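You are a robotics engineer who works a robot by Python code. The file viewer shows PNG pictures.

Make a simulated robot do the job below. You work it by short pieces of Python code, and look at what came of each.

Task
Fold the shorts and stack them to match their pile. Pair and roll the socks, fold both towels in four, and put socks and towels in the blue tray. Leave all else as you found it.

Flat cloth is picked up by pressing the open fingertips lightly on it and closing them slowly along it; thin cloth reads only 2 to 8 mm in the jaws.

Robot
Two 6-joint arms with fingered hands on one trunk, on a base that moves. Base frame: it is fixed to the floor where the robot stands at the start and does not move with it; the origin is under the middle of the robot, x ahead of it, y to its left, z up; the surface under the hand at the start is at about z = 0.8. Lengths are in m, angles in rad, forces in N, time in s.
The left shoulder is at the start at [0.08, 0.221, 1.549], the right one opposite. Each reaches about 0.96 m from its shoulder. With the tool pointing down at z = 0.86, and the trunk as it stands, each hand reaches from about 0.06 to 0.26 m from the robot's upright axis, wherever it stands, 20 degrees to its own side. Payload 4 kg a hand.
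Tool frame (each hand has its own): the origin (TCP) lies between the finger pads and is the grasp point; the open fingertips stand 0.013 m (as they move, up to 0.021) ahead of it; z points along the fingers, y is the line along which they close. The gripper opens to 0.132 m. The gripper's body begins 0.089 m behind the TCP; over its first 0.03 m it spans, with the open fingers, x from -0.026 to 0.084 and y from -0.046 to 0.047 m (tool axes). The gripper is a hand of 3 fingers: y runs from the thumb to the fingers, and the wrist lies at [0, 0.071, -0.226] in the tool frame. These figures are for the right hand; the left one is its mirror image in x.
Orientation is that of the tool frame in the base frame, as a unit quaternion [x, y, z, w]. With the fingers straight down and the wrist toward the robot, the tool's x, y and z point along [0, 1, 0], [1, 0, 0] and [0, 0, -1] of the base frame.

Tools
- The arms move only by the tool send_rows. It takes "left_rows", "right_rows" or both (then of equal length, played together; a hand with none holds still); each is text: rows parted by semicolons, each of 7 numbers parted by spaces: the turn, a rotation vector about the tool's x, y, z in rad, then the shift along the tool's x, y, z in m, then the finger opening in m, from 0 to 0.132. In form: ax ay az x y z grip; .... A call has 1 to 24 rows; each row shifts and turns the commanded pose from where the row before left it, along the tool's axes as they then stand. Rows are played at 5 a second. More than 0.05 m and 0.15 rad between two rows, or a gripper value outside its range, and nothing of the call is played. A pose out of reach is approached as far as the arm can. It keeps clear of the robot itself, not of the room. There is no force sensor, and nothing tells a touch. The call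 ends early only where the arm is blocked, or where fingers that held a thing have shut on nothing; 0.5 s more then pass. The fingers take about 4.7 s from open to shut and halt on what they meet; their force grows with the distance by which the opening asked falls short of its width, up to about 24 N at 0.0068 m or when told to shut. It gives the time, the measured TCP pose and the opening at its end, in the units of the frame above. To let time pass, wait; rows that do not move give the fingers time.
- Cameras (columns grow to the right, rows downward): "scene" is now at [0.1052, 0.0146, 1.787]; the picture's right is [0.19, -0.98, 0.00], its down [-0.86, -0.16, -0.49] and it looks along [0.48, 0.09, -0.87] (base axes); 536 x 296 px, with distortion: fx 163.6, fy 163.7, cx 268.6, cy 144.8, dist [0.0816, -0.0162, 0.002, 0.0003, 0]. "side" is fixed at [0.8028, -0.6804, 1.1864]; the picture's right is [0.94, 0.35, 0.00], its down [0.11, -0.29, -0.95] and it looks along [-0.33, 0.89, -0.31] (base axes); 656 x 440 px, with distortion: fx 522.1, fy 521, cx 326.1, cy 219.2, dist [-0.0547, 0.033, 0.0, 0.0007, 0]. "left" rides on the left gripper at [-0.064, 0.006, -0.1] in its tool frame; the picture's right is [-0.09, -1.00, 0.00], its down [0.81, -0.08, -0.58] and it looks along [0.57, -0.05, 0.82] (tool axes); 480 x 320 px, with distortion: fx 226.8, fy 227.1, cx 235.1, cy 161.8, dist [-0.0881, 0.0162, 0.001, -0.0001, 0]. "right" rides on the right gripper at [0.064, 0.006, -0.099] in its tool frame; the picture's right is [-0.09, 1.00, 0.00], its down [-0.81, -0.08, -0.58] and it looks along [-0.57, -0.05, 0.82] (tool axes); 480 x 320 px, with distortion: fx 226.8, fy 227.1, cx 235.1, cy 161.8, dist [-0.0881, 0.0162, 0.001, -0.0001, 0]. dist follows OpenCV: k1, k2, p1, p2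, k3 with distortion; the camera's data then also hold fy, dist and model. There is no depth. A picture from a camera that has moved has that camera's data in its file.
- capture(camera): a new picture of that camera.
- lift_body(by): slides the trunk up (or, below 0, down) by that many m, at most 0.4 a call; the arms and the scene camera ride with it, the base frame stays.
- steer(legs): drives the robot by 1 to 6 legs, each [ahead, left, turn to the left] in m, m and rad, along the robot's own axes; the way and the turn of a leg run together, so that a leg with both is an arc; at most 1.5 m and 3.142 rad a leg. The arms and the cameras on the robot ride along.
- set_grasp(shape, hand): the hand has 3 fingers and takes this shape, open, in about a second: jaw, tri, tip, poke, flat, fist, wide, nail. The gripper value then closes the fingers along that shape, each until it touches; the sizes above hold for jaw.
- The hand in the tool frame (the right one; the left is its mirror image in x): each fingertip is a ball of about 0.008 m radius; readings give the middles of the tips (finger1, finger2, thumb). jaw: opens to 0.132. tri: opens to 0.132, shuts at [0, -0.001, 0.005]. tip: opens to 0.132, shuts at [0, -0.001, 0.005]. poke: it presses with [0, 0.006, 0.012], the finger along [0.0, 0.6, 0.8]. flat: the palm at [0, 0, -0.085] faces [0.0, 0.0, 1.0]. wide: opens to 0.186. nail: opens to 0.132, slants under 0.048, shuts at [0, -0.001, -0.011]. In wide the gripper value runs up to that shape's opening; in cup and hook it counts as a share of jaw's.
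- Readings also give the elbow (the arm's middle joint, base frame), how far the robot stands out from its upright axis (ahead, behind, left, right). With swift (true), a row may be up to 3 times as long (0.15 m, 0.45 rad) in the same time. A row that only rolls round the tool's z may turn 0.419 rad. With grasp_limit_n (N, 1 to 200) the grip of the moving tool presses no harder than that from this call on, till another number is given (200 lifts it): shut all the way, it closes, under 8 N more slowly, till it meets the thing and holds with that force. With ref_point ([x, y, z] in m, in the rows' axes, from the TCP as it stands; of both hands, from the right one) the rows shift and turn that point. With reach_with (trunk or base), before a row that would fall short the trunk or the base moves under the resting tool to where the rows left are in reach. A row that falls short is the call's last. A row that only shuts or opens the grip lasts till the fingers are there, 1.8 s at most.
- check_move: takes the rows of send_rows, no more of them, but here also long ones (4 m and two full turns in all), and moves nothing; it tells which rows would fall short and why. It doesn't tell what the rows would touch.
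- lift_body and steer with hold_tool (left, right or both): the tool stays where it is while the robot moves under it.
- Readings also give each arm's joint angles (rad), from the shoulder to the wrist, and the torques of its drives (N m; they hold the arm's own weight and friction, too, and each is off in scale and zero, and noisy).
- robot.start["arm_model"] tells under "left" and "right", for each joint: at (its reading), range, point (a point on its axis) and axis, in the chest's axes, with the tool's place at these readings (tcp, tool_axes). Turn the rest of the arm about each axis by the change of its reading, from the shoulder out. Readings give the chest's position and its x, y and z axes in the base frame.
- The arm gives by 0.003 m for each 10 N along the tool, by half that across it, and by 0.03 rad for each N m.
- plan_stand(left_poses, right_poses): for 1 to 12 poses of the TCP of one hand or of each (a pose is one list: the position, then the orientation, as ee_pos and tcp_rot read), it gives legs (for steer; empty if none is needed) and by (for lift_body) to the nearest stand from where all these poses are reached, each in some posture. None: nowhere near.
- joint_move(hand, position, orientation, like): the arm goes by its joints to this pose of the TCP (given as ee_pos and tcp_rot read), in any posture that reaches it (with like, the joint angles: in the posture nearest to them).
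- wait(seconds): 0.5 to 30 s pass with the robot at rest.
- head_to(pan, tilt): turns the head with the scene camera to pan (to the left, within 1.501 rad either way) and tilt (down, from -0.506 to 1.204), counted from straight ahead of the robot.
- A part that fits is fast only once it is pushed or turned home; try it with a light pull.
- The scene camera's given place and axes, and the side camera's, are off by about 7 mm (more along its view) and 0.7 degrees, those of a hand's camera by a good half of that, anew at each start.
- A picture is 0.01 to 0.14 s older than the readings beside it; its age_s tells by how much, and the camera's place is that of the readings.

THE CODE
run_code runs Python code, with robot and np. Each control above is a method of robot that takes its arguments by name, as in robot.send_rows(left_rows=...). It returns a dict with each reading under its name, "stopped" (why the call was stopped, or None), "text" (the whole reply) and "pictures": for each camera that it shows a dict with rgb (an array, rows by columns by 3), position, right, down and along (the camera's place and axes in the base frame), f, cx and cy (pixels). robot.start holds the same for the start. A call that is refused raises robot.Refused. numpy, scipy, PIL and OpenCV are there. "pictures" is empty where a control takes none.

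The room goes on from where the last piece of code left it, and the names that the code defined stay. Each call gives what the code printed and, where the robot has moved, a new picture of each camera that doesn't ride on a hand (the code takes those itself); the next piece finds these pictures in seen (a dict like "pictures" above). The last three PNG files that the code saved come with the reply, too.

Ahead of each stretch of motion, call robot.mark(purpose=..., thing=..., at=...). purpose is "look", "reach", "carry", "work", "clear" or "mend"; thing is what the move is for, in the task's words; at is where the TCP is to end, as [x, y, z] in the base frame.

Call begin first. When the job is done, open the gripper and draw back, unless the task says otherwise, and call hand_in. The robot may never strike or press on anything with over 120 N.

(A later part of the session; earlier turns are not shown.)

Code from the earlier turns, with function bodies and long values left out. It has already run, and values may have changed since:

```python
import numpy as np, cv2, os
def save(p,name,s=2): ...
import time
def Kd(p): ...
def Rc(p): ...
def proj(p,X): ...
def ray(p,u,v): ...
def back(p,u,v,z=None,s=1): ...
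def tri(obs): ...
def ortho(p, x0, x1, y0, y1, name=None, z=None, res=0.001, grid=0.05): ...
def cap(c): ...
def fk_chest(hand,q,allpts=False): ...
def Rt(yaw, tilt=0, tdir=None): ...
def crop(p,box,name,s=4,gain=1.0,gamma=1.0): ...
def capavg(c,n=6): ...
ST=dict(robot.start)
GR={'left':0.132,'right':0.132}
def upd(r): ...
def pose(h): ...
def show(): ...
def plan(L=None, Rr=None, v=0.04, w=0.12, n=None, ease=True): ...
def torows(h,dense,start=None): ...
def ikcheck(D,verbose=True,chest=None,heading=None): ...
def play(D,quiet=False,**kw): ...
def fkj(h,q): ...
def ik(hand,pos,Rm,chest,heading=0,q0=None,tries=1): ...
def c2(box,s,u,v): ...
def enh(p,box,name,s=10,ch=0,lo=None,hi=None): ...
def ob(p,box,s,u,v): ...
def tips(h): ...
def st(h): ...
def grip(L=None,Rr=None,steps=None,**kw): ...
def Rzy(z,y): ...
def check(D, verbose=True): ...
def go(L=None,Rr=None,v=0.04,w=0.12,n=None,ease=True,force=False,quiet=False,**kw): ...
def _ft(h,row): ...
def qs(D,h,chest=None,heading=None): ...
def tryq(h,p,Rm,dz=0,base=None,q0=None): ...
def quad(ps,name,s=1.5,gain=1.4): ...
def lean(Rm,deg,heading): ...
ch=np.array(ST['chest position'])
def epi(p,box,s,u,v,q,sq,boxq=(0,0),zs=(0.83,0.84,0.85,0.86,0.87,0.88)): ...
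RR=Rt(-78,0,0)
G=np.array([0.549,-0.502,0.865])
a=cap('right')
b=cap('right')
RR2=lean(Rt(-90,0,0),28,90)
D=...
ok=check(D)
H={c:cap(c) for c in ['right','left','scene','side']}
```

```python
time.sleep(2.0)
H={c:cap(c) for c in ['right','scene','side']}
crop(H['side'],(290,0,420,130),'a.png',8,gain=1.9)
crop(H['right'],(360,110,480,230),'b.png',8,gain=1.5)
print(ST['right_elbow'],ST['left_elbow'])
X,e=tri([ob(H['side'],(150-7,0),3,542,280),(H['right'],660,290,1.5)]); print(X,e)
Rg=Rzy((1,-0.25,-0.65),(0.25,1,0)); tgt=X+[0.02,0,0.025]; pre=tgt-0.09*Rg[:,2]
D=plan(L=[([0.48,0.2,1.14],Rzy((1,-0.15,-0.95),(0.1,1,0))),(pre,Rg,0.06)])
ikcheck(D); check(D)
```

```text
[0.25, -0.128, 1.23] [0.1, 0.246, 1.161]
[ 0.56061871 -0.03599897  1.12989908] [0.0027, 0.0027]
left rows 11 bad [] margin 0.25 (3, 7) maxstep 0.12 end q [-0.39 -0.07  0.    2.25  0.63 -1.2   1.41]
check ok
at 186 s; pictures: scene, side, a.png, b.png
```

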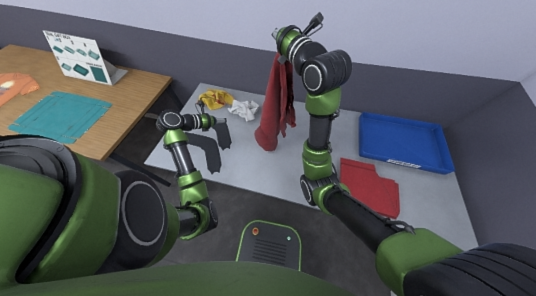

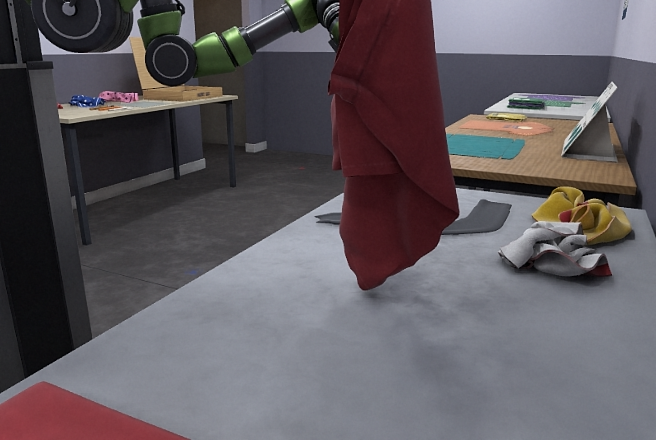

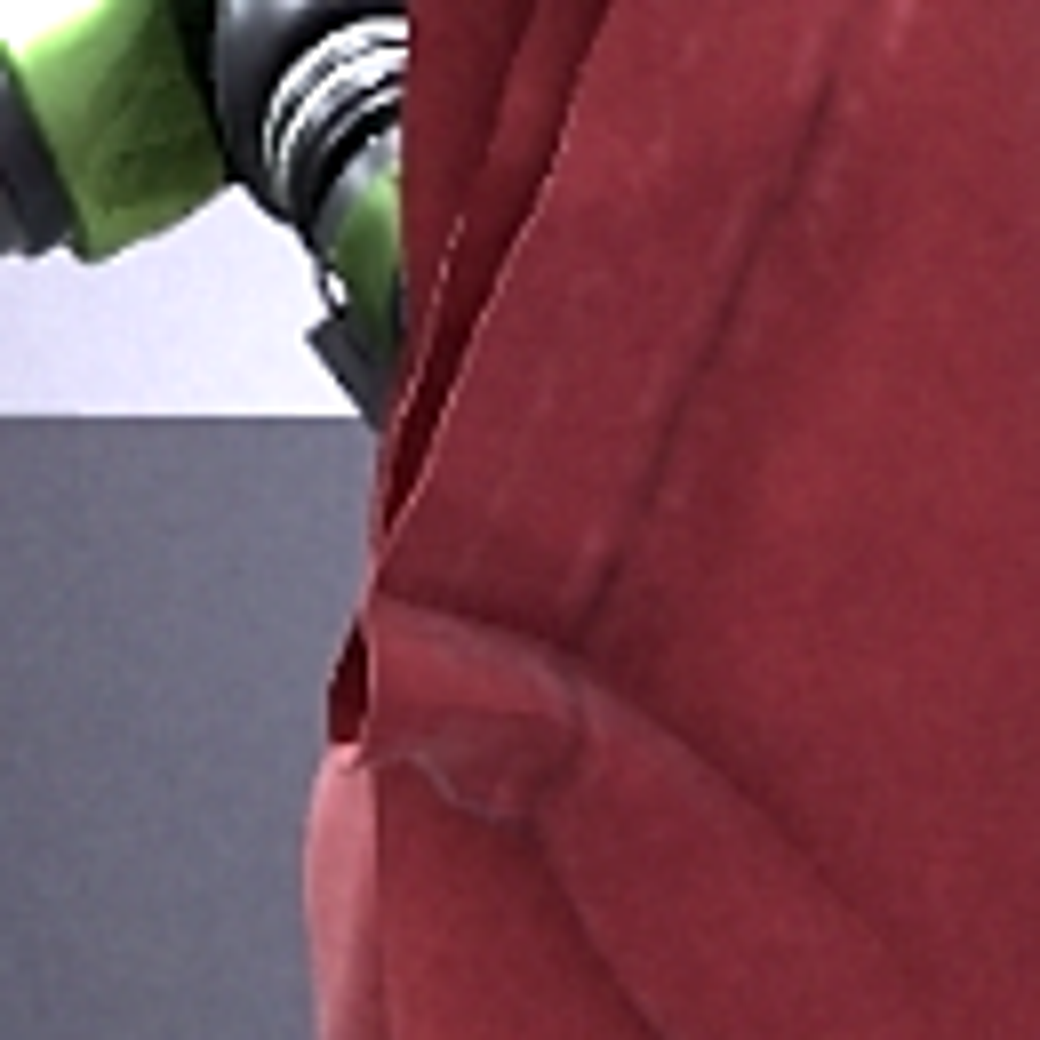

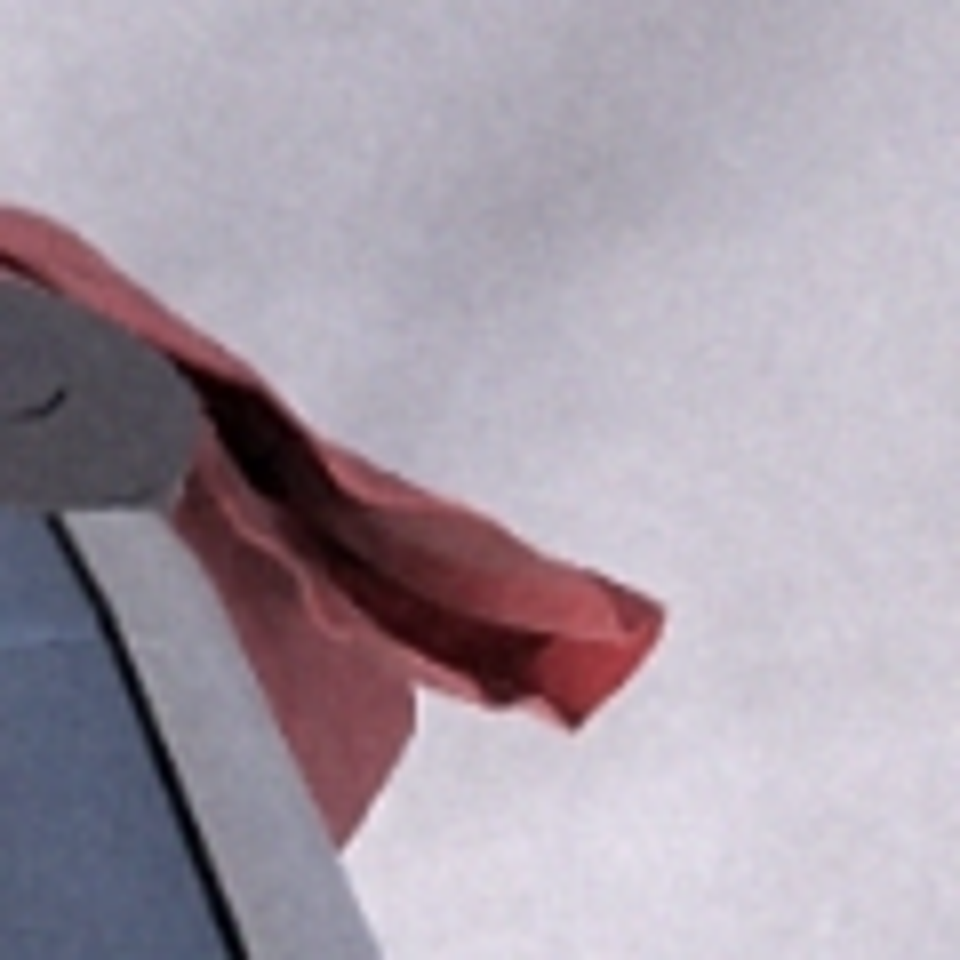

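```python
robot.mark(purpose='reach',thing='second waistband corner of the shorts',at=[float(x) for x in tgt])
play(D)
H={c:cap(c) for c in ['side','left','right']}
crop(H['side'],(220,0,450,200),'a.png',5,gain=1.9)
crop(H['left'],(0,0,480,320),'c.png',2.5,gain=1.5)
print((proj(H['side'],tips('left'))-[220,0]+.5)*5)
```

```text
left err [-0.001  -0.0018 -0.0002] rot 0.007
left [ 0.5058 -0.0193  1.2027] z [ 0.82 -0.2  -0.54] y [0.24 0.97 0.01] open 0.0596 q [-0.4  -0.08  0.    2.27  0.61 -1.2   1.41]
right [0.5957 0.0497 1.4651] z [ 0.84  0.23 -0.5 ] y [-0.15 -0.78 -0.61] open 0.01 q [-0.46  0.53  0.    2.24  0.3  -1.2   2.37]
base [-0.034, -0.0055, 0.003] chest [-0.0265, -0.0065, 1.5334] t 188.5 stopped None
[[472.11721938 147.03778237]
 [437.84455542 222.97730695]
 [269.08568612 181.95499408]]
at 189 s; pictures: scene, side, a.png, c.png
```

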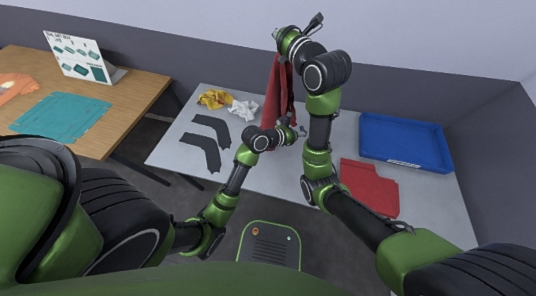

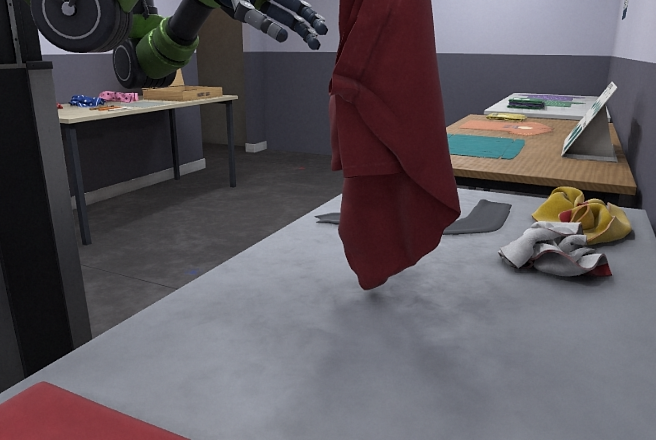

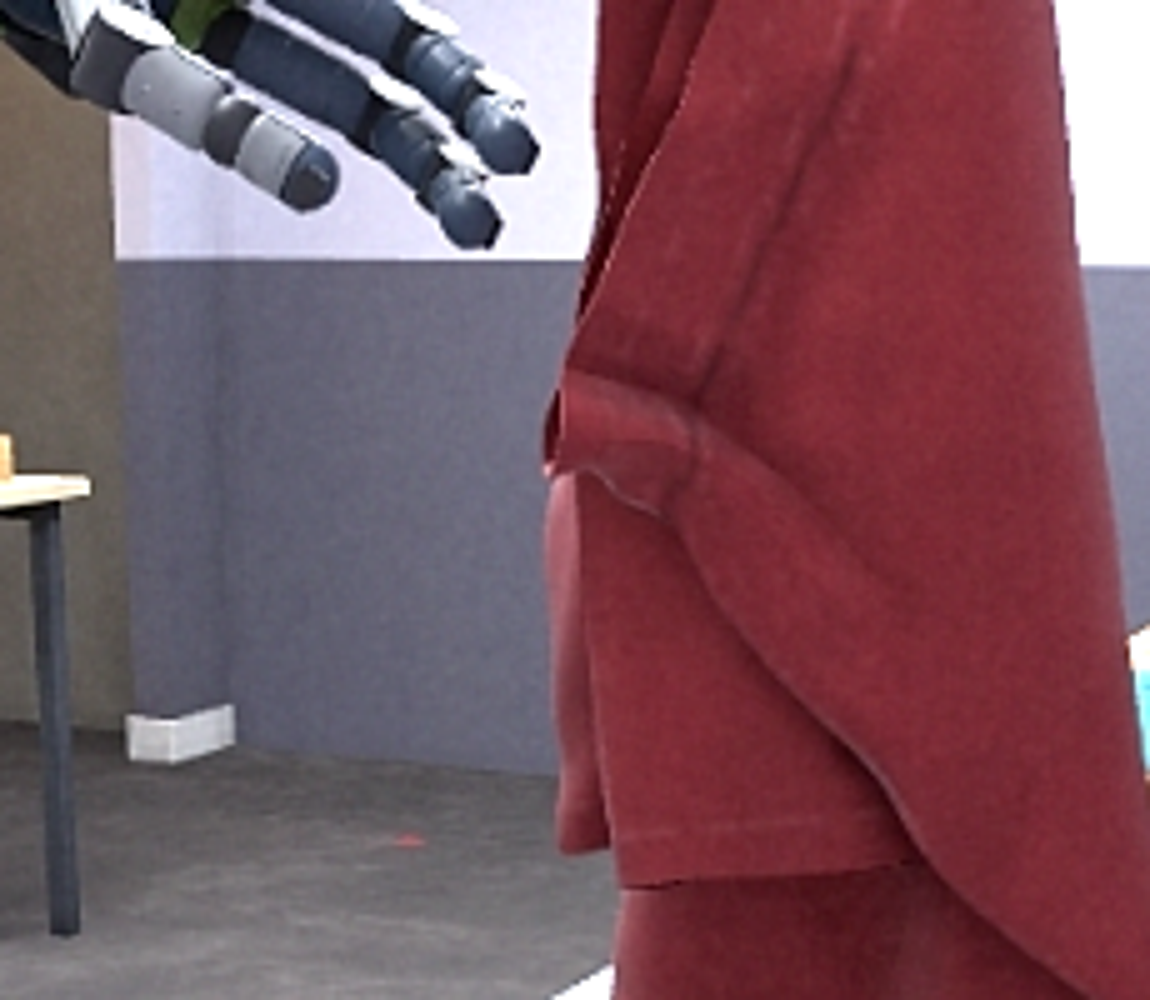

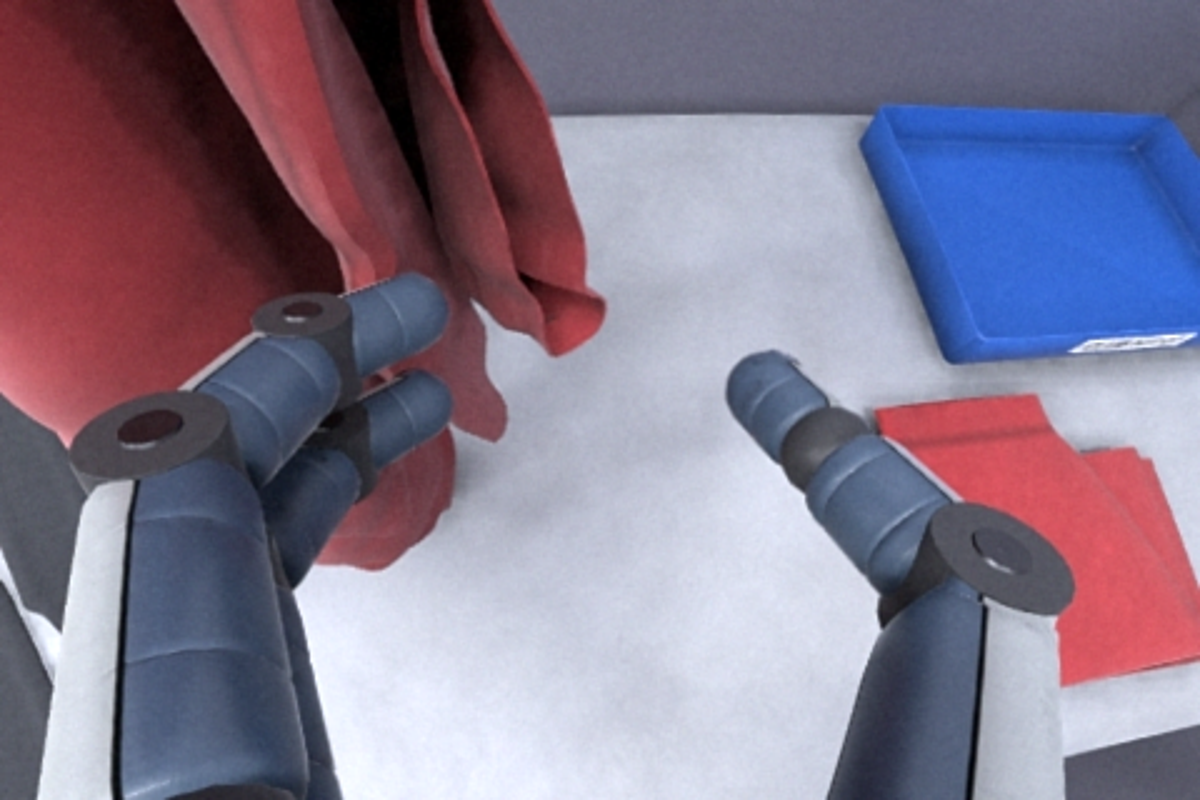

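```python
_cap=cap
def cap(c):
    p=robot.capture(camera=c)['pictures'][c]
    if c=='side': p=dict(p); p['cx']+=7; p['cy']-=2     # offset seen on the fingertips
    return p
Sd=dict(H['side']); Sd['cx']+=7; Sd['cy']-=2
X,e=tri([ob(Sd,(220,0),5,548,470),(H['left'],555,356,2.5)]); print(X,e)
print(tri([ob(Sd,(220,0),5,566,372),(H['left'],588,285,2.5)]))
for uv in [(515,270),(583,240),(490,180),(565,180),(470,300),(410,200),(350,270)]:
    r_=ray(H['left'],uv[0]/2.5,uv[1]/2.5); x=0.57
    print(uv,np.round(H['left']['position']+r_*(x-H['left']['position'][0])/r_[0],3))
```

```text
[ 0.55152994 -0.02230903  1.12536538] [0.0006, 0.0006]
(array([ 0.56195373, -0.03502802,  1.1517391 ]), [0.0012, 0.0012])
(515, 270) [ 0.57  -0.012  1.155]
(583, 240) [ 0.57  -0.034  1.167]
(490, 180) [ 0.57  -0.007  1.196]
(565, 180) [ 0.57  -0.027  1.193]
(470, 300) [0.57  0.005 1.141]
(410, 200) [0.57  0.015 1.192]
(350, 270) [0.57  0.038 1.166]
at 189 s; pictures: none, as the robot has not moved
```

```python
Rg=Rzy((1,-0.1,-0.6),(0.1,1,0)); T2=np.array([0.579,-0.026,1.150])
go(L=[(T2-0.04*Rg[:,2],Rg,0.042),(T2,Rg,0.042)],v=0.02,quiet=True)
a=cap('left'); 
grip(L=[0.02,0.0]); st('left'); b=cap('left')
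quad([a,b],'c.png'); crop(cap('side'),(220,0,450,200),'a.png',5,gain=1.9)
print(np.linalg.norm(pose('left')[0]-pose('right')[0]))
```

```text
check ok
left tips [[-0.0128, 0.0074, 0.0026], [0.0118, 0.0081, 0.0017], [-0.0003, -0.0029, -0.0013]] open 0.0108 tau [-1.69, 8.23, 1.08, 9.86, 0.02, 0.77, -0.32]
[[ 0.5894 -0.0194  1.1607]
 [ 0.5763 -0.0174  1.14  ]
 [ 0.5788 -0.0287  1.1519]]
0.3233687678177966
at 193 s; pictures: scene, side, c.png, a.png
```

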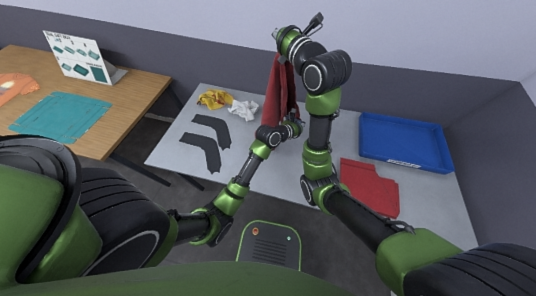

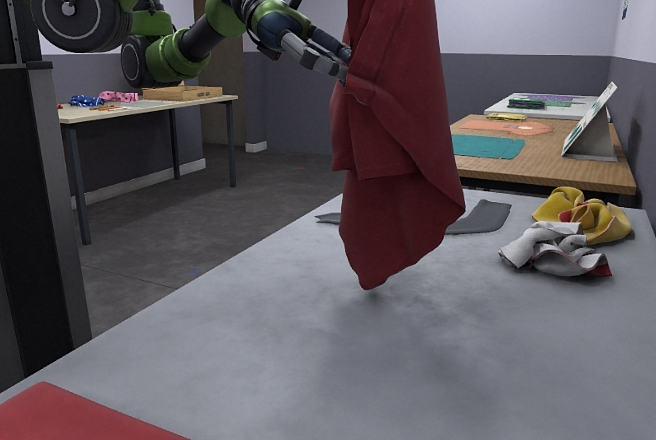

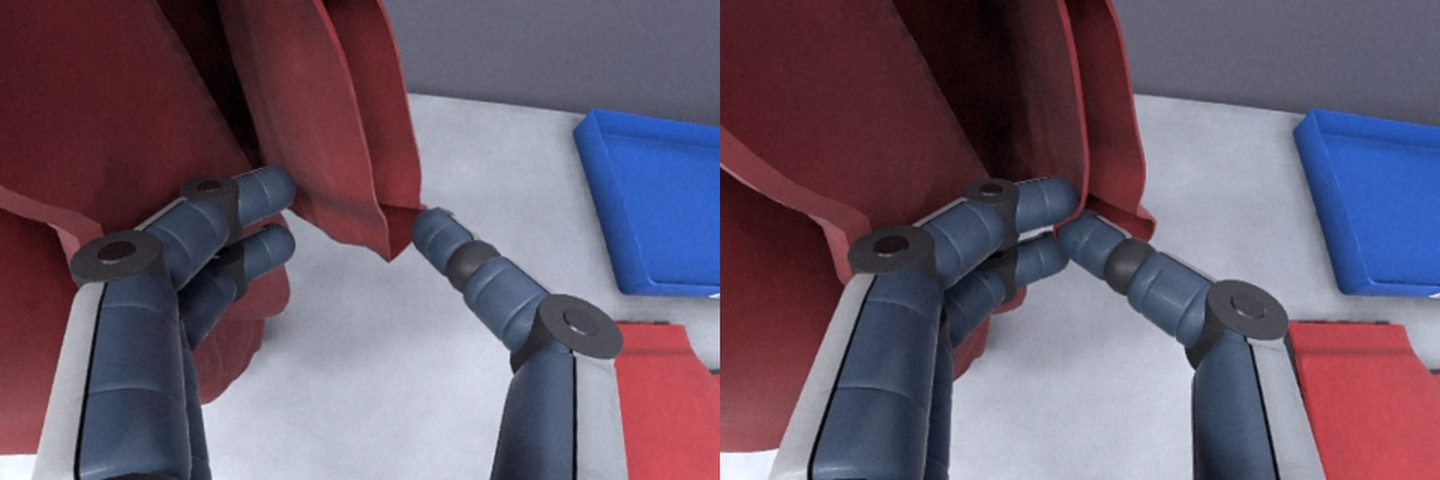

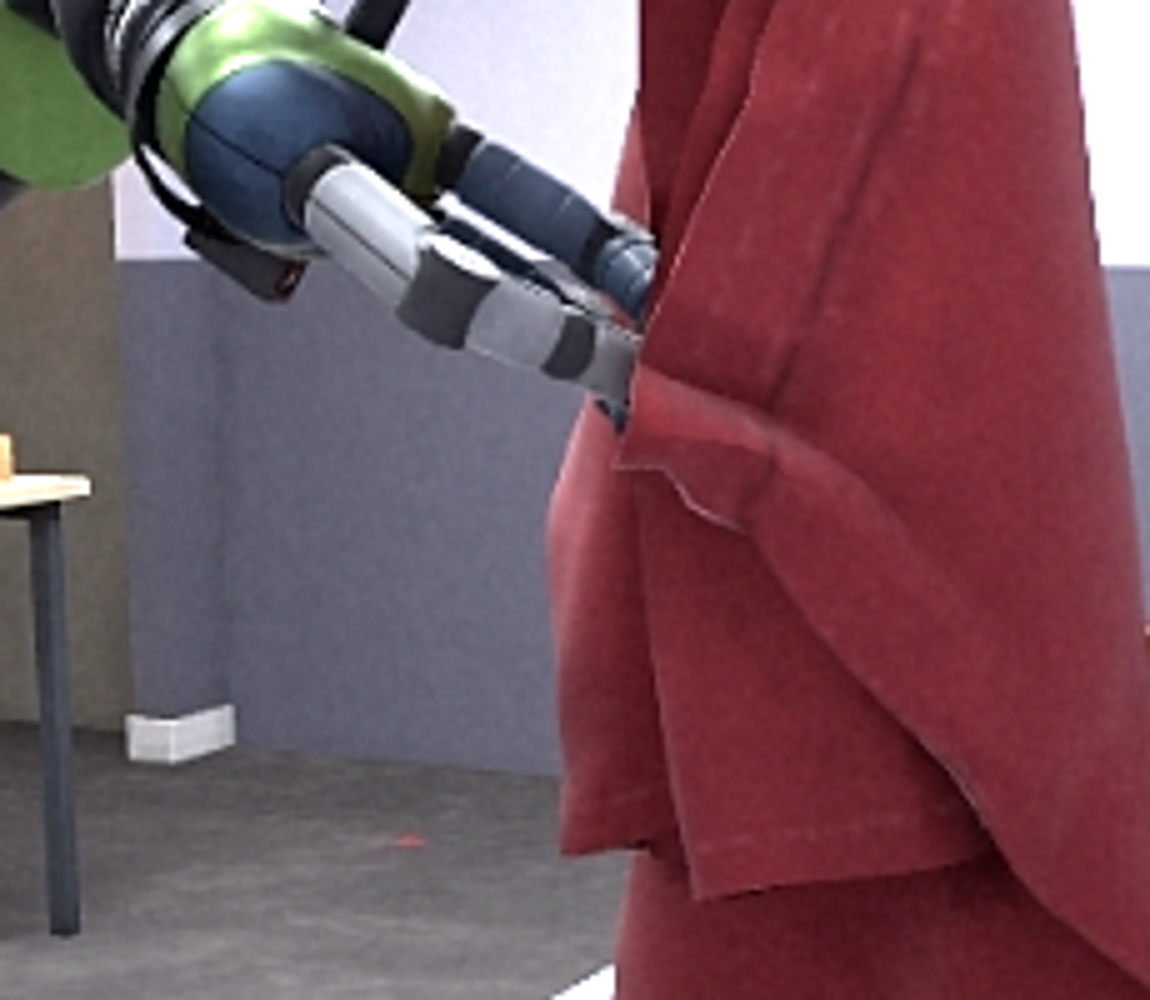

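```python
robot.mark(purpose='mend',thing='second waistband corner of the shorts',at=[0.595,-0.036,1.148])
Rg2=Rzy((1,0.1,-0.6),(-0.1,1,0))
go(L=[(T2+[-0.004,0,0.002],Rg,0.018)],n=2,quiet=True)
go(L=[(T2+[-0.024,-0.008,0.012],Rg2,0.052)],n=6,quiet=True)
a=cap('left'); s=cap('side')
crop(a,(0,0,480,320),'c.png',2.5,gain=1.5); crop(s,(220,0,450,200),'a.png',5,gain=1.9)
```

```text
check ok
check ok
at 196 s; pictures: scene, side, c.png, a.png
```

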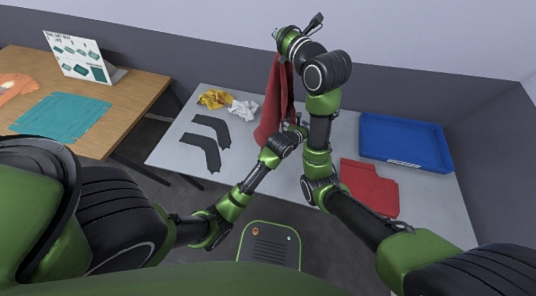

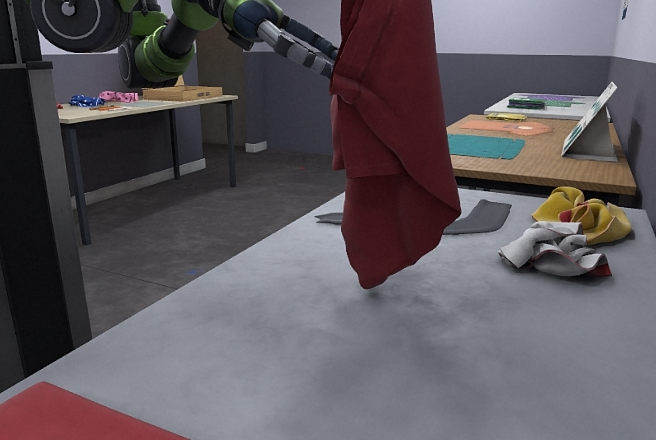

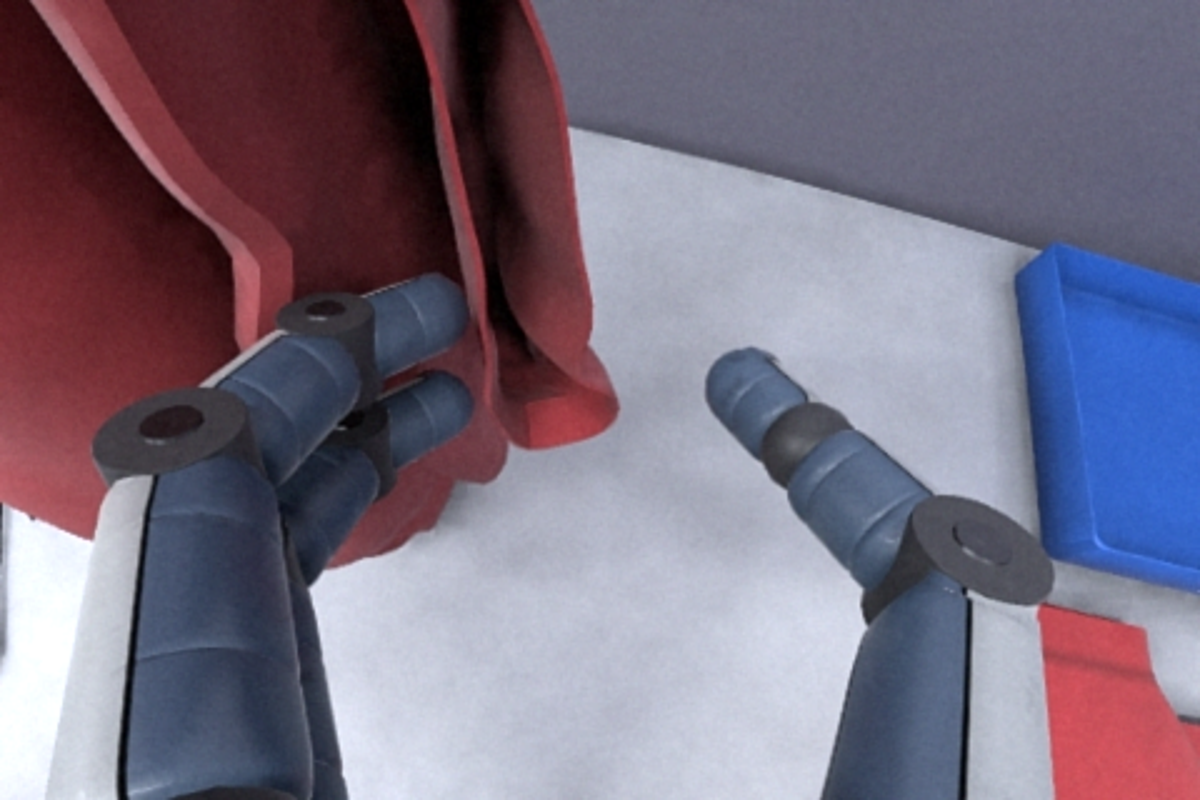

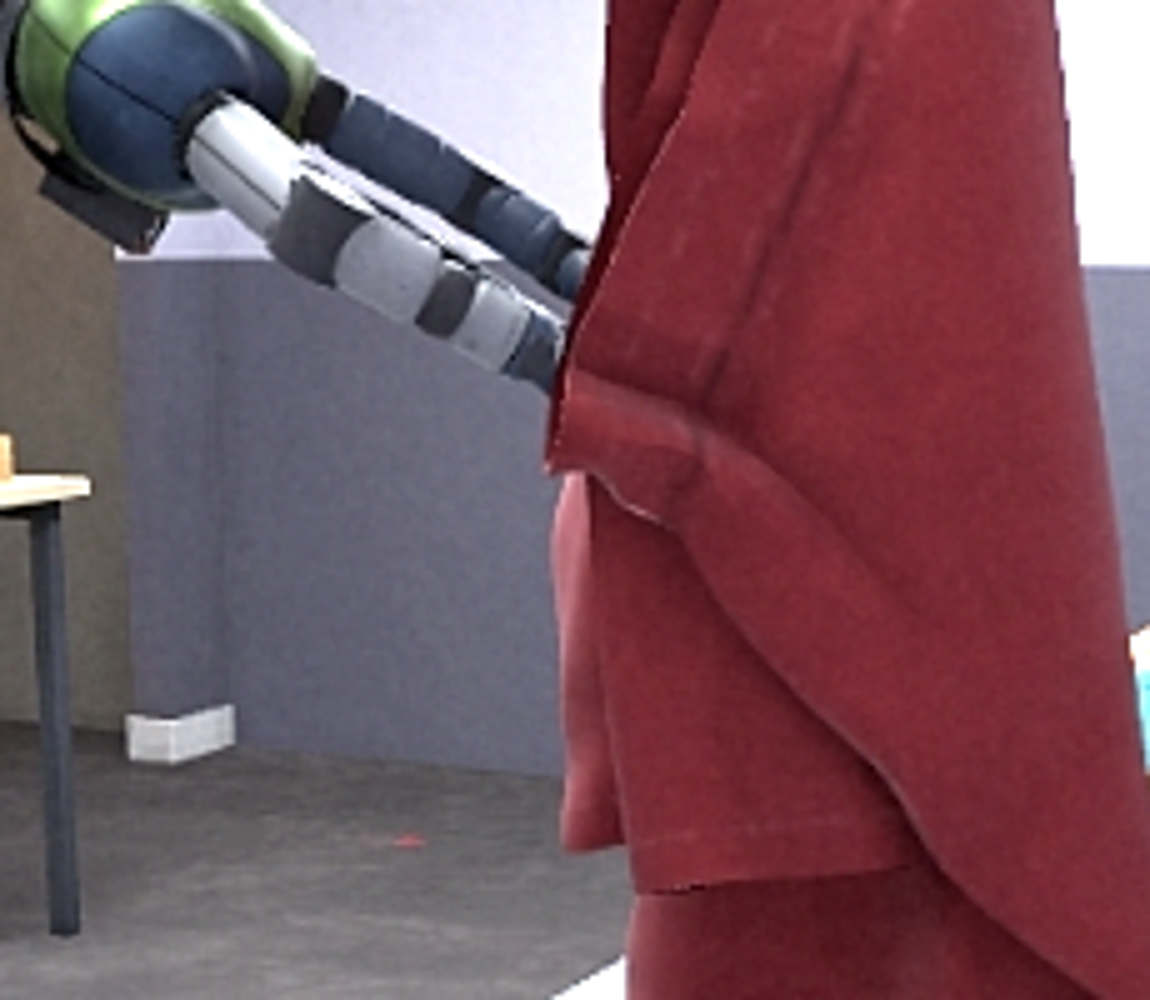

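```python
p,m=pose('left')
go(L=[(p+[0.036,0.003,-0.015],m,0.045)],v=0.015,quiet=True)
a=cap('left'); grip(L=[0.02,0.0]); st('left'); b=cap('left')
quad([a,b],'c.png'); crop(cap('side'),(220,0,450,200),'a.png',5,gain=1.9)
print(np.linalg.norm(pose('left')[0]-pose('right')[0]))
```

```text
check ok
left tips [[-0.0118, 0.0084, 0.0021], [0.0124, 0.0082, 0.0022], [0.0005, -0.0045, -0.0006]] open 0.0124 tau [-1.1, 8.59, 0.52, 9.8, -0.28, 0.78, -0.31]
[[ 0.5981 -0.0223  1.1565]
 [ 0.5858 -0.0238  1.1357]
 [ 0.5908 -0.0361  1.1474]]
0.3276091726432581
at 202 s; pictures: scene, side, c.png, a.png
```

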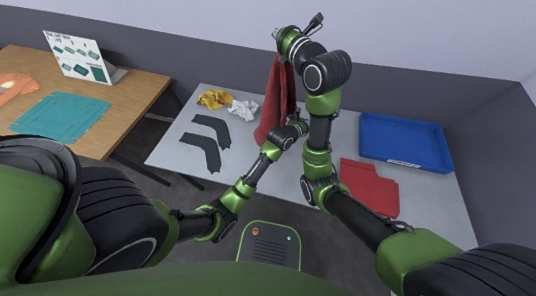

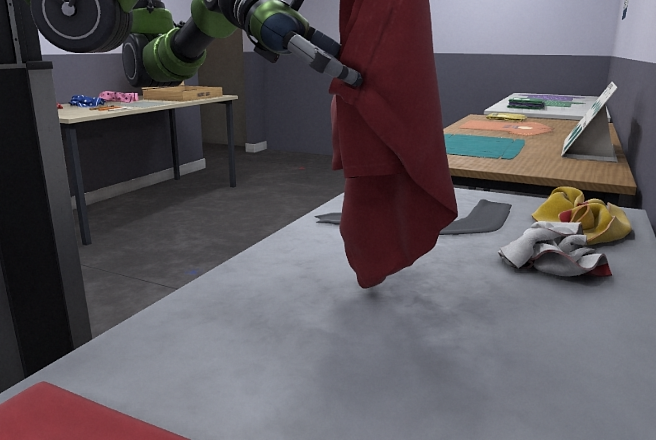

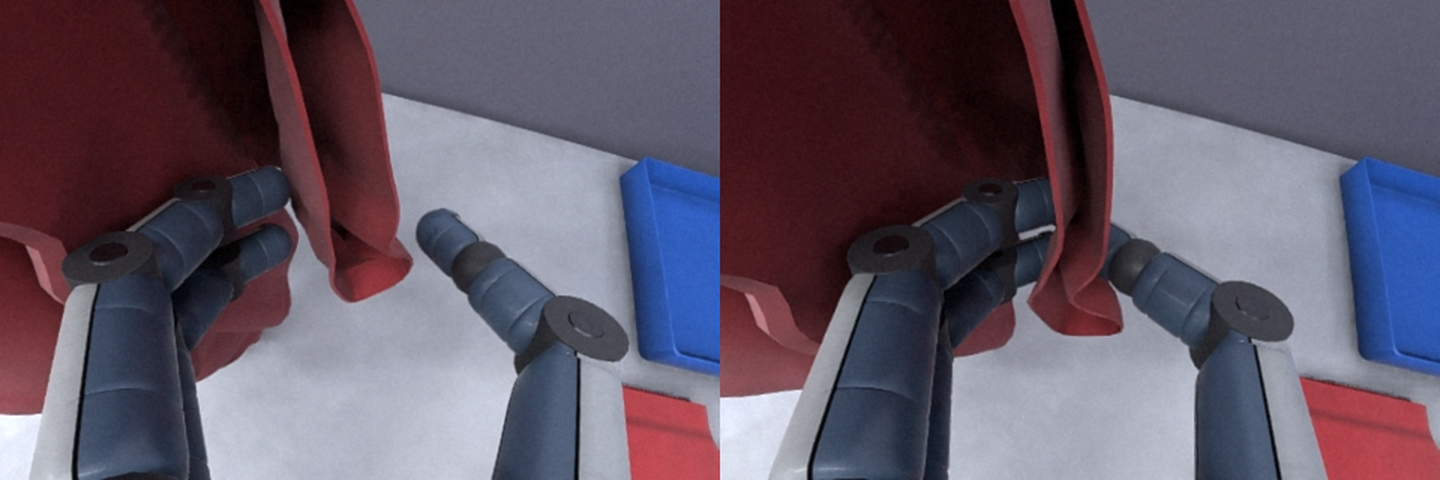

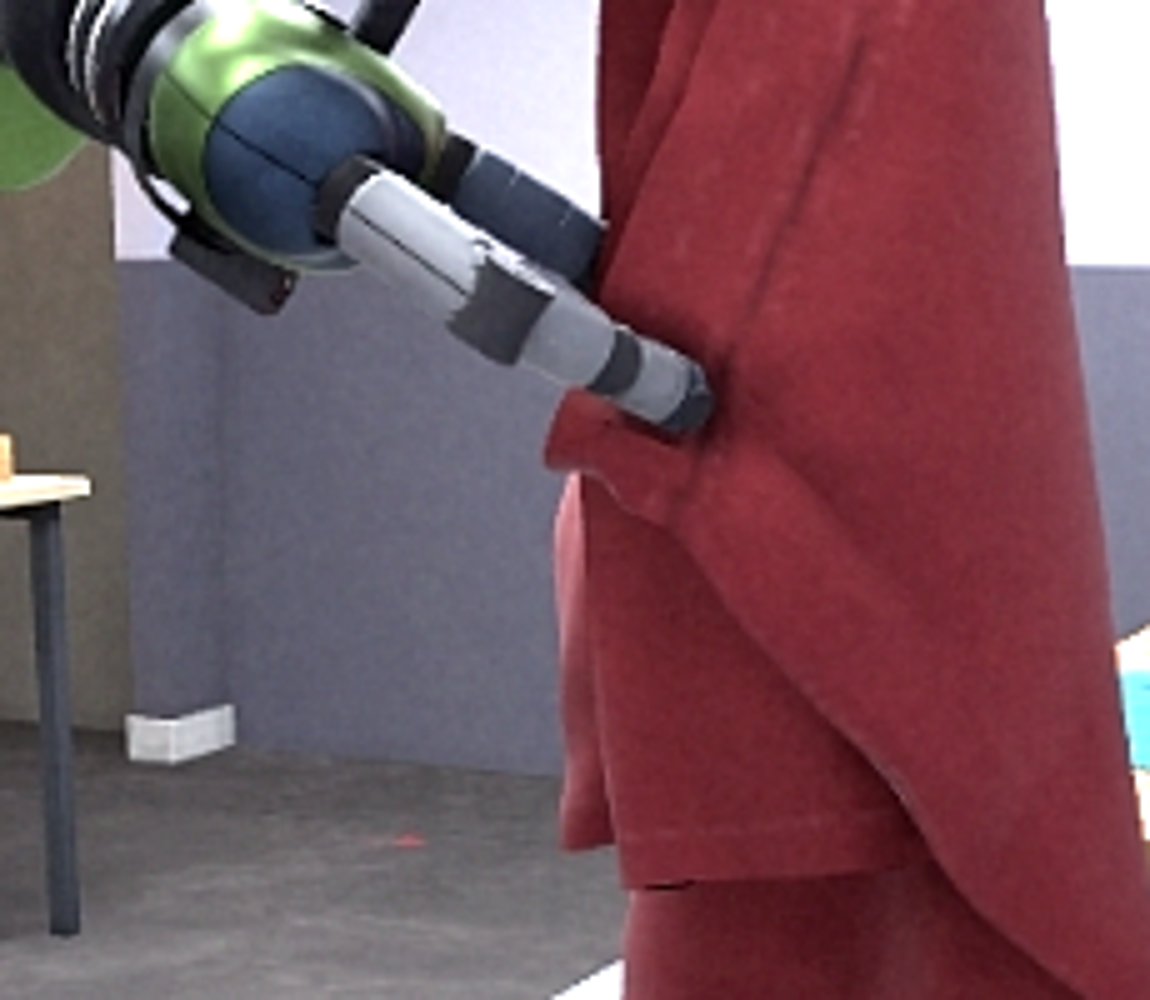

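```python
show()
ps=[cap(c) for c in ['scene','side','left','right']]
save(ps[0],'a.png',2); save(ps[1],'b.png',1.5); quad(ps,'c.png')
import inspect
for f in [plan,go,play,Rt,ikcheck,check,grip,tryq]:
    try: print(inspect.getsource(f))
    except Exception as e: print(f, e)
```

```text
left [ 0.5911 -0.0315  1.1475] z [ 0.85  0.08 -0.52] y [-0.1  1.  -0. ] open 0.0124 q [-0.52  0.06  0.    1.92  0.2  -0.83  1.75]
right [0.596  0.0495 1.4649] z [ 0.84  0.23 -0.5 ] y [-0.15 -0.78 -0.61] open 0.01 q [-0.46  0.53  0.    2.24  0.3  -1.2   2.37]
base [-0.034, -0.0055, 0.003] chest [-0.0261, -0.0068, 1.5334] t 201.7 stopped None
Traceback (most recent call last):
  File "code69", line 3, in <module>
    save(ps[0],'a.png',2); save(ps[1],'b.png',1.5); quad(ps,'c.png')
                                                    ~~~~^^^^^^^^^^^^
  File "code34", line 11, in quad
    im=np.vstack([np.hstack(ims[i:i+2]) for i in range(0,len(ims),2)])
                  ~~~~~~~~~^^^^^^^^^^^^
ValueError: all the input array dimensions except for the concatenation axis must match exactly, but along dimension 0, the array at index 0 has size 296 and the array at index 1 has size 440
at 205 s; pictures: a.png, b.png
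```

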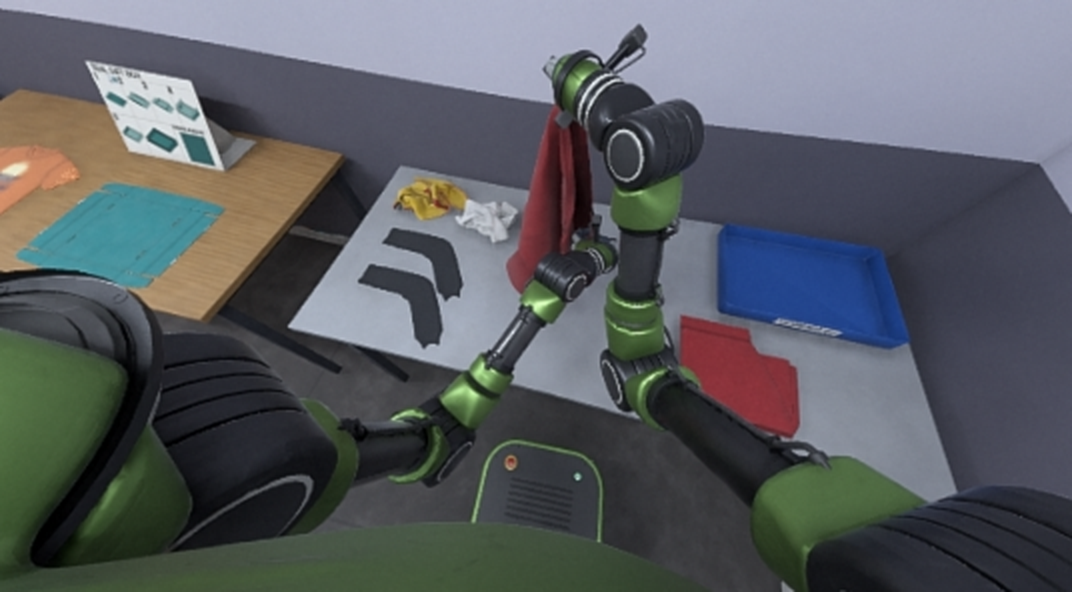

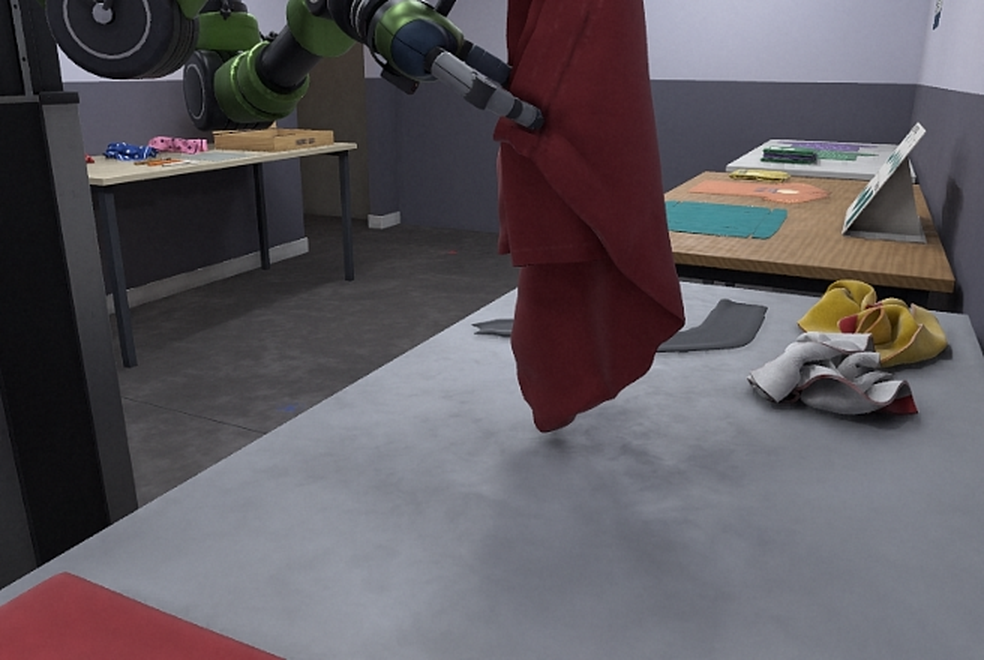

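```python
quad(ps[2:],'c.png')
print(GR, ch)
print(tips('left'),tips('right'))
```

```text
{'left': 0.0, 'right': 0.0} [ 0.1702 -0.3371  1.4338]
[[ 0.5981 -0.0223  1.1565]
 [ 0.5858 -0.0238  1.1357]
 [ 0.5908 -0.0361  1.1474]] [[0.6035 0.0376 1.4671]
 [0.5899 0.0499 1.4508]
 [0.5974 0.0539 1.4689]]
at 205 s; pictures: c.png
```

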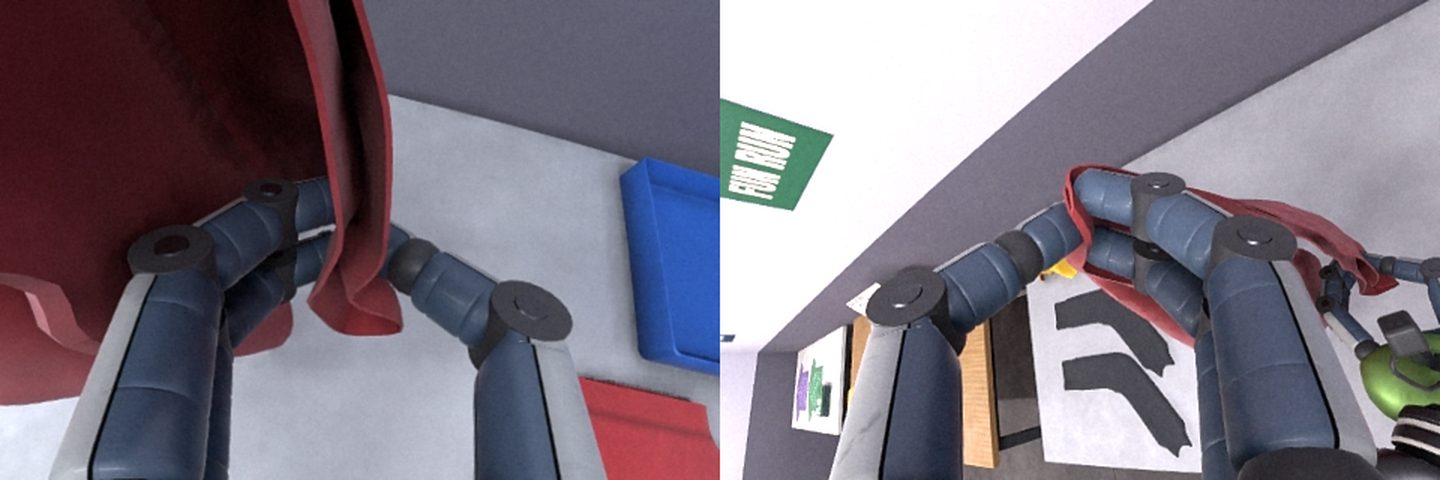

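```python
np.set_printoptions(precision=3,suppress=True)
print(Rt(0,68).T); print(Rt(-90,68).T); print(Rt(-90,68,0).T)
am=robot.start['arm_model']
for h in ['left','right']:
    print(h,{k:(v if k!='joints' else None) for k,v in am[h].items()} if isinstance(am[h],dict) else am[h])
    if isinstance(am[h],dict) and 'joints' in am[h]:
        for j in am[h]['joints']: print(j)
print({k:v for k,v in ST.items() if k not in ('pictures','text')})
```

```text
[[ 0.     1.     0.   ]
 [ 0.375  0.     0.927]
 [ 0.927  0.    -0.375]]
[[ 1.     0.    -0.   ]
 [ 0.    -0.375  0.927]
 [ 0.    -0.927 -0.375]]
[[ 0.375  0.     0.927]
 [ 0.    -1.     0.   ]
 [ 0.927  0.    -0.375]]
left {'at': [0.0, 0.63966, 0.0, 0.98925, 0.00035, -1.82404, -0.00384], 'range': [[-1.8675, 1.8675], [-1.15192, 2.16421], [0.0, 0.0], [0.03491, 2.56563], [-2.86234, 2.86234], [-2.00713, 2.00713], [-3.00197, 3.00197]], 'point': [[0.074, 0.2196, 0.1042], [0.0744, 0.2197, 0.0006], [0.1419, 0.2197, -0.0894], [0.3297, 0.2198, -0.2767], [0.4412, 0.2199, -0.3078], [0.6734, 0.2198, -0.2935], [0.66, 0.2199, -0.3622]], 'axis': [[-0.0036, -0.0008, 1.0], [-0.0001, -1.0, -0.0008], [0.0, 0.0, 0.0], [-0.0001, -1.0, -0.0008], [-0.9981, 0.0001, -0.0617], [-0.0001, -1.0, -0.0004], [0.1904, -0.0004, 0.9817]], 'slides': [False, False, False, False, False, False, False], 'tcp': [0.721, 0.2196, -0.5251], 'tool_axes': [[0.0039, 1.0, -0.0003], [0.8744, -0.0033, 0.4851], [0.4851, -0.0022, -0.8744]]}
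right {'at': [-0.43179, 0.81978, 0.0, 0.57247, 0.30281, -2.02284, 0.47543], 'range': [[-1.8675, 1.8675], [-1.15192, 2.16421], [0.0, 0.0], [0.03491, 2.56563], [-2.86234, 2.86234], [-2.00713, 2.00713], [-3.00197, 3.00197]], 'point': [[0.074, -0.2221, 0.1039], [0.0744, -0.222, 0.0002], [0.1494, -0.1875, -0.0762], [0.3477, -0.0963, -0.2268], [0.4396, -0.054, -0.2833], [0.6476, 0.0419, -0.3237], [0.6029, 0.0419, -0.3776]], 'axis': [[0.0036, 0.0008, -1.0], [0.4185, -0.9082, 0.0008], [0.0, 0.0, 0.0], [0.4185, -0.9082, 0.0008], [0.8944, 0.412, -0.1741], [0.3525, -0.8888, -0.2929], [-0.6384, 0.0005, -0.7697]], 'slides': [False, False, False, False, False, False, False], 'tcp': [0.5782, 0.042, -0.5498], 'tool_axes': [[-0.0002, 1.0, 0.0008], [1.0, 0.0002, 0.0057], [0.0057, 0.0008, -1.0]]}
{'stopped': None, 'time_s': 201.7, 'left_ee_pos': [0.5911, -0.0315, 1.1475], 'left_tcp_rot': [-0.044, 0.87, 0.023, 0.491], 'left_opening': 0.0124, 'left_shape': 'jaw', 'left_fingertips': [[-0.0118, 0.0084, 0.0021], [0.0124, 0.0082, 0.0022], [0.0005, -0.0045, -0.0006]], 'left_joint angles': [-0.52, 0.065, 0.0, 1.922, 0.195, -0.831, 1.747], 'left_joint torques': [-1.1, 8.59, 0.52, 9.8, -0.28, 0.78, -0.31], 'left_elbow': [0.104, 0.183, 1.162], 'right_ee_pos': [0.596, 0.0495, 1.4649], 'right_tcp_rot': [0.837, -0.22, 0.433, -0.252], 'right_opening': 0.01, 'right_shape': 'jaw', 'right_fingertips': [[0.0123, 0.0068, 0.0024], [-0.0121, 0.0092, 0.002], [0.0006, -0.0061, 0.0002]], 'right_joint angles': [-0.461, 0.534, 0.0, 2.238, 0.302, -1.203, 2.372], 'right_joint torques': [0.01, 13.85, -0.35, 7.56, 0.33, 1.74, -0.01], 'right_elbow': [0.25, -0.128, 1.23], 'trunk travel left (down, up)': [-0.786, 0.054], 'robot x, y, heading': [-0.034, -0.0055, 0.003], 'stands out': [0.65, 0.29, 0.32, 0.32], 'chest position':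 [-0.0261, -0.0068, 1.5334], 'chest axes': [[1.0, 0.0003, -0.0026], [-0.0003, 1.0, -0.0002], [0.0026, 0.0002, 1.0]], 'head pan, tilt': [0.19, 1.058], 'arm_model': {'left': {'at': [0.0, 0.63966, 0.0, 0.98925, 0.00035, -1.82404, -0.00384], 'range': [[-1.8675, 1.8675], [-1.15192, 2.16421], [0.0, 0.0], [0.03491, 2.56563], [-2.86234, 2.86234], [-2.00713, 2.00713], [-3.00197, 3.00197]], 'point': [[0.074, 0.2196, 0.1042], [0.0744, 0.2197, 0.0006], [0.1419, 0.2197, -0.0894], [0.3297, 0.2198, -0.2767], [0.4412, 0.2199, -0.3078], [0.6734, 0.2198, -0.2935], [0.66, 0.2199, -0.3622]], 'axis': [[-0.0036, -0.0008, 1.0], [-0.0001, -1.0, -0.0008], [0.0, 0.0, 0.0], [-0.0001, -1.0, -0.0008], [-0.9981, 0.0001, -0.0617], [-0.0001, -1.0, -0.0004], [0.1904, -0.0004, 0.9817]], 'slides': [False, False, False, False, False, False, False], 'tcp': [0.721, 0.2196, -0.5251], 'tool_axes': [[0.0039, 1.0, -0.0003], [0.8744, -0.0033, 0.4851], [0.4851, -0.0022, -0.8744]]}, 'right': {'at': [-0.43179, 0.81978, 0.0, 0.57247, 0.30281, -2.02284, 0.47543], 'range': [[-1.8675, 1.8675], [-1.15192, 2.16421], [0.0, 0.0], [0.03491, 2.56563], [-2.86234, 2.86234], [-2.00713, 2.00713], [-3.00197, 3.00197]], 'point': [[0.074, -0.2221, 0.1039], [0.0744, -0.222, 0.0002], [0.1494, -0.1875, -0.0762], [0.3477, -0.0963, -0.2268], [0.4396, -0.054, -0.2833], [0.6476, 0.0419, -0.3237], [0.6029, 0.0419, -0.3776]], 'axis': [[0.0036, 0.0008, -1.0], [0.4185, -0.9082, 0.0008], [0.0, 0.0, 0.0], [0.4185, -0.9082, 0.0008], [0.8944, 0.412, -0.1741], [0.3525, -0.8888, -0.2929], [-0.6384, 0.0005, -0.7697]], 'slides': [False, False, False, False, False, False, False], 'tcp': [0.5782, 0.042, -0.5498], 'tool_axes': [[-0.0002, 1.0, 0.0008], [1.0, 0.0002, 0.0057], [0.0057, 0.0008, -1.0]]}}, "right joints allow a turn about the tool's z of": [0.524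, -1.222], "left joints allow a turn about the tool's z of": [2.094, -0.524], 'right hand out of reach, approached as far as the arm can': "row 4 (row 4: the arm would meet the robot's body; short by 0.028 m and 0.052 rad)"}
at 205 s; pictures: none, as the robot has not moved
```

```python
Lk=[((0.535,0.02,1.16),Rt(78,60,0),0),((0.575,0.10,1.18),Rt(53,62,0),0),((0.66,0.16,1.255),Rt(24,66,0),0),((0.72,0.166,1.32),Rt(4,68,0),0)]
Rk=[((0.63,0.0,1.46),Rt(-112,62,8),0),((0.68,-0.08,1.42),Rt(-103,64,4),0),((0.715,-0.14,1.365),Rt(-95,66,0),0),((0.72,-0.166,1.32),Rt(-90,68,0),0)]
D=plan(L=Lk,Rr=Rk,v=0.035,w=0.12)
print(ikcheck(D)); ok=check(D); print(ok)
if ok:
    robot.mark(purpose='work',thing='shorts',at=[0.72,0.166,1.32])
    play(D)
    ps=[cap(c) for c in ['scene','side','left','right']]
    save(ps[0],'a.png',2); save(ps[1],'b.png',1.5); quad(ps[2:],'c.png')
```

```text
left rows 15 bad [] margin 0.08 (5, 14) maxstep 0.16 end q [-0.09  0.57  0.    1.84  0.01 -1.92  0.13]
right rows 15 bad [] margin 0.35 (3, 0) maxstep 0.10 end q [ 0.02  0.4   0.    1.9   0.77 -1.24  1.26]
True
check ok
True
left err [-0.    -0.006 -0.001] rot 0.011
right err [-0.001  0.004  0.001] rot 0.010
left [0.72  0.16  1.319] z [ 0.92  0.   -0.38] y [0.38 0.06 0.92] open 0.0092 q [-0.1   0.57  0.    1.86 -0.01 -1.94  0.13]
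right [ 0.719 -0.162  1.321] z [ 0.93  0.01 -0.37] y [ 0.01 -1.   -0.01] open 0.0076 q [ 0.01  0.39  0.    1.92  0.77 -1.24  1.27]
base [-0.034, -0.0055, 0.003] chest [-0.0247, -0.0074, 1.5334] t 208.1 stopped None
at 208 s; pictures: scene, side, a.png, b.png, c.png
```

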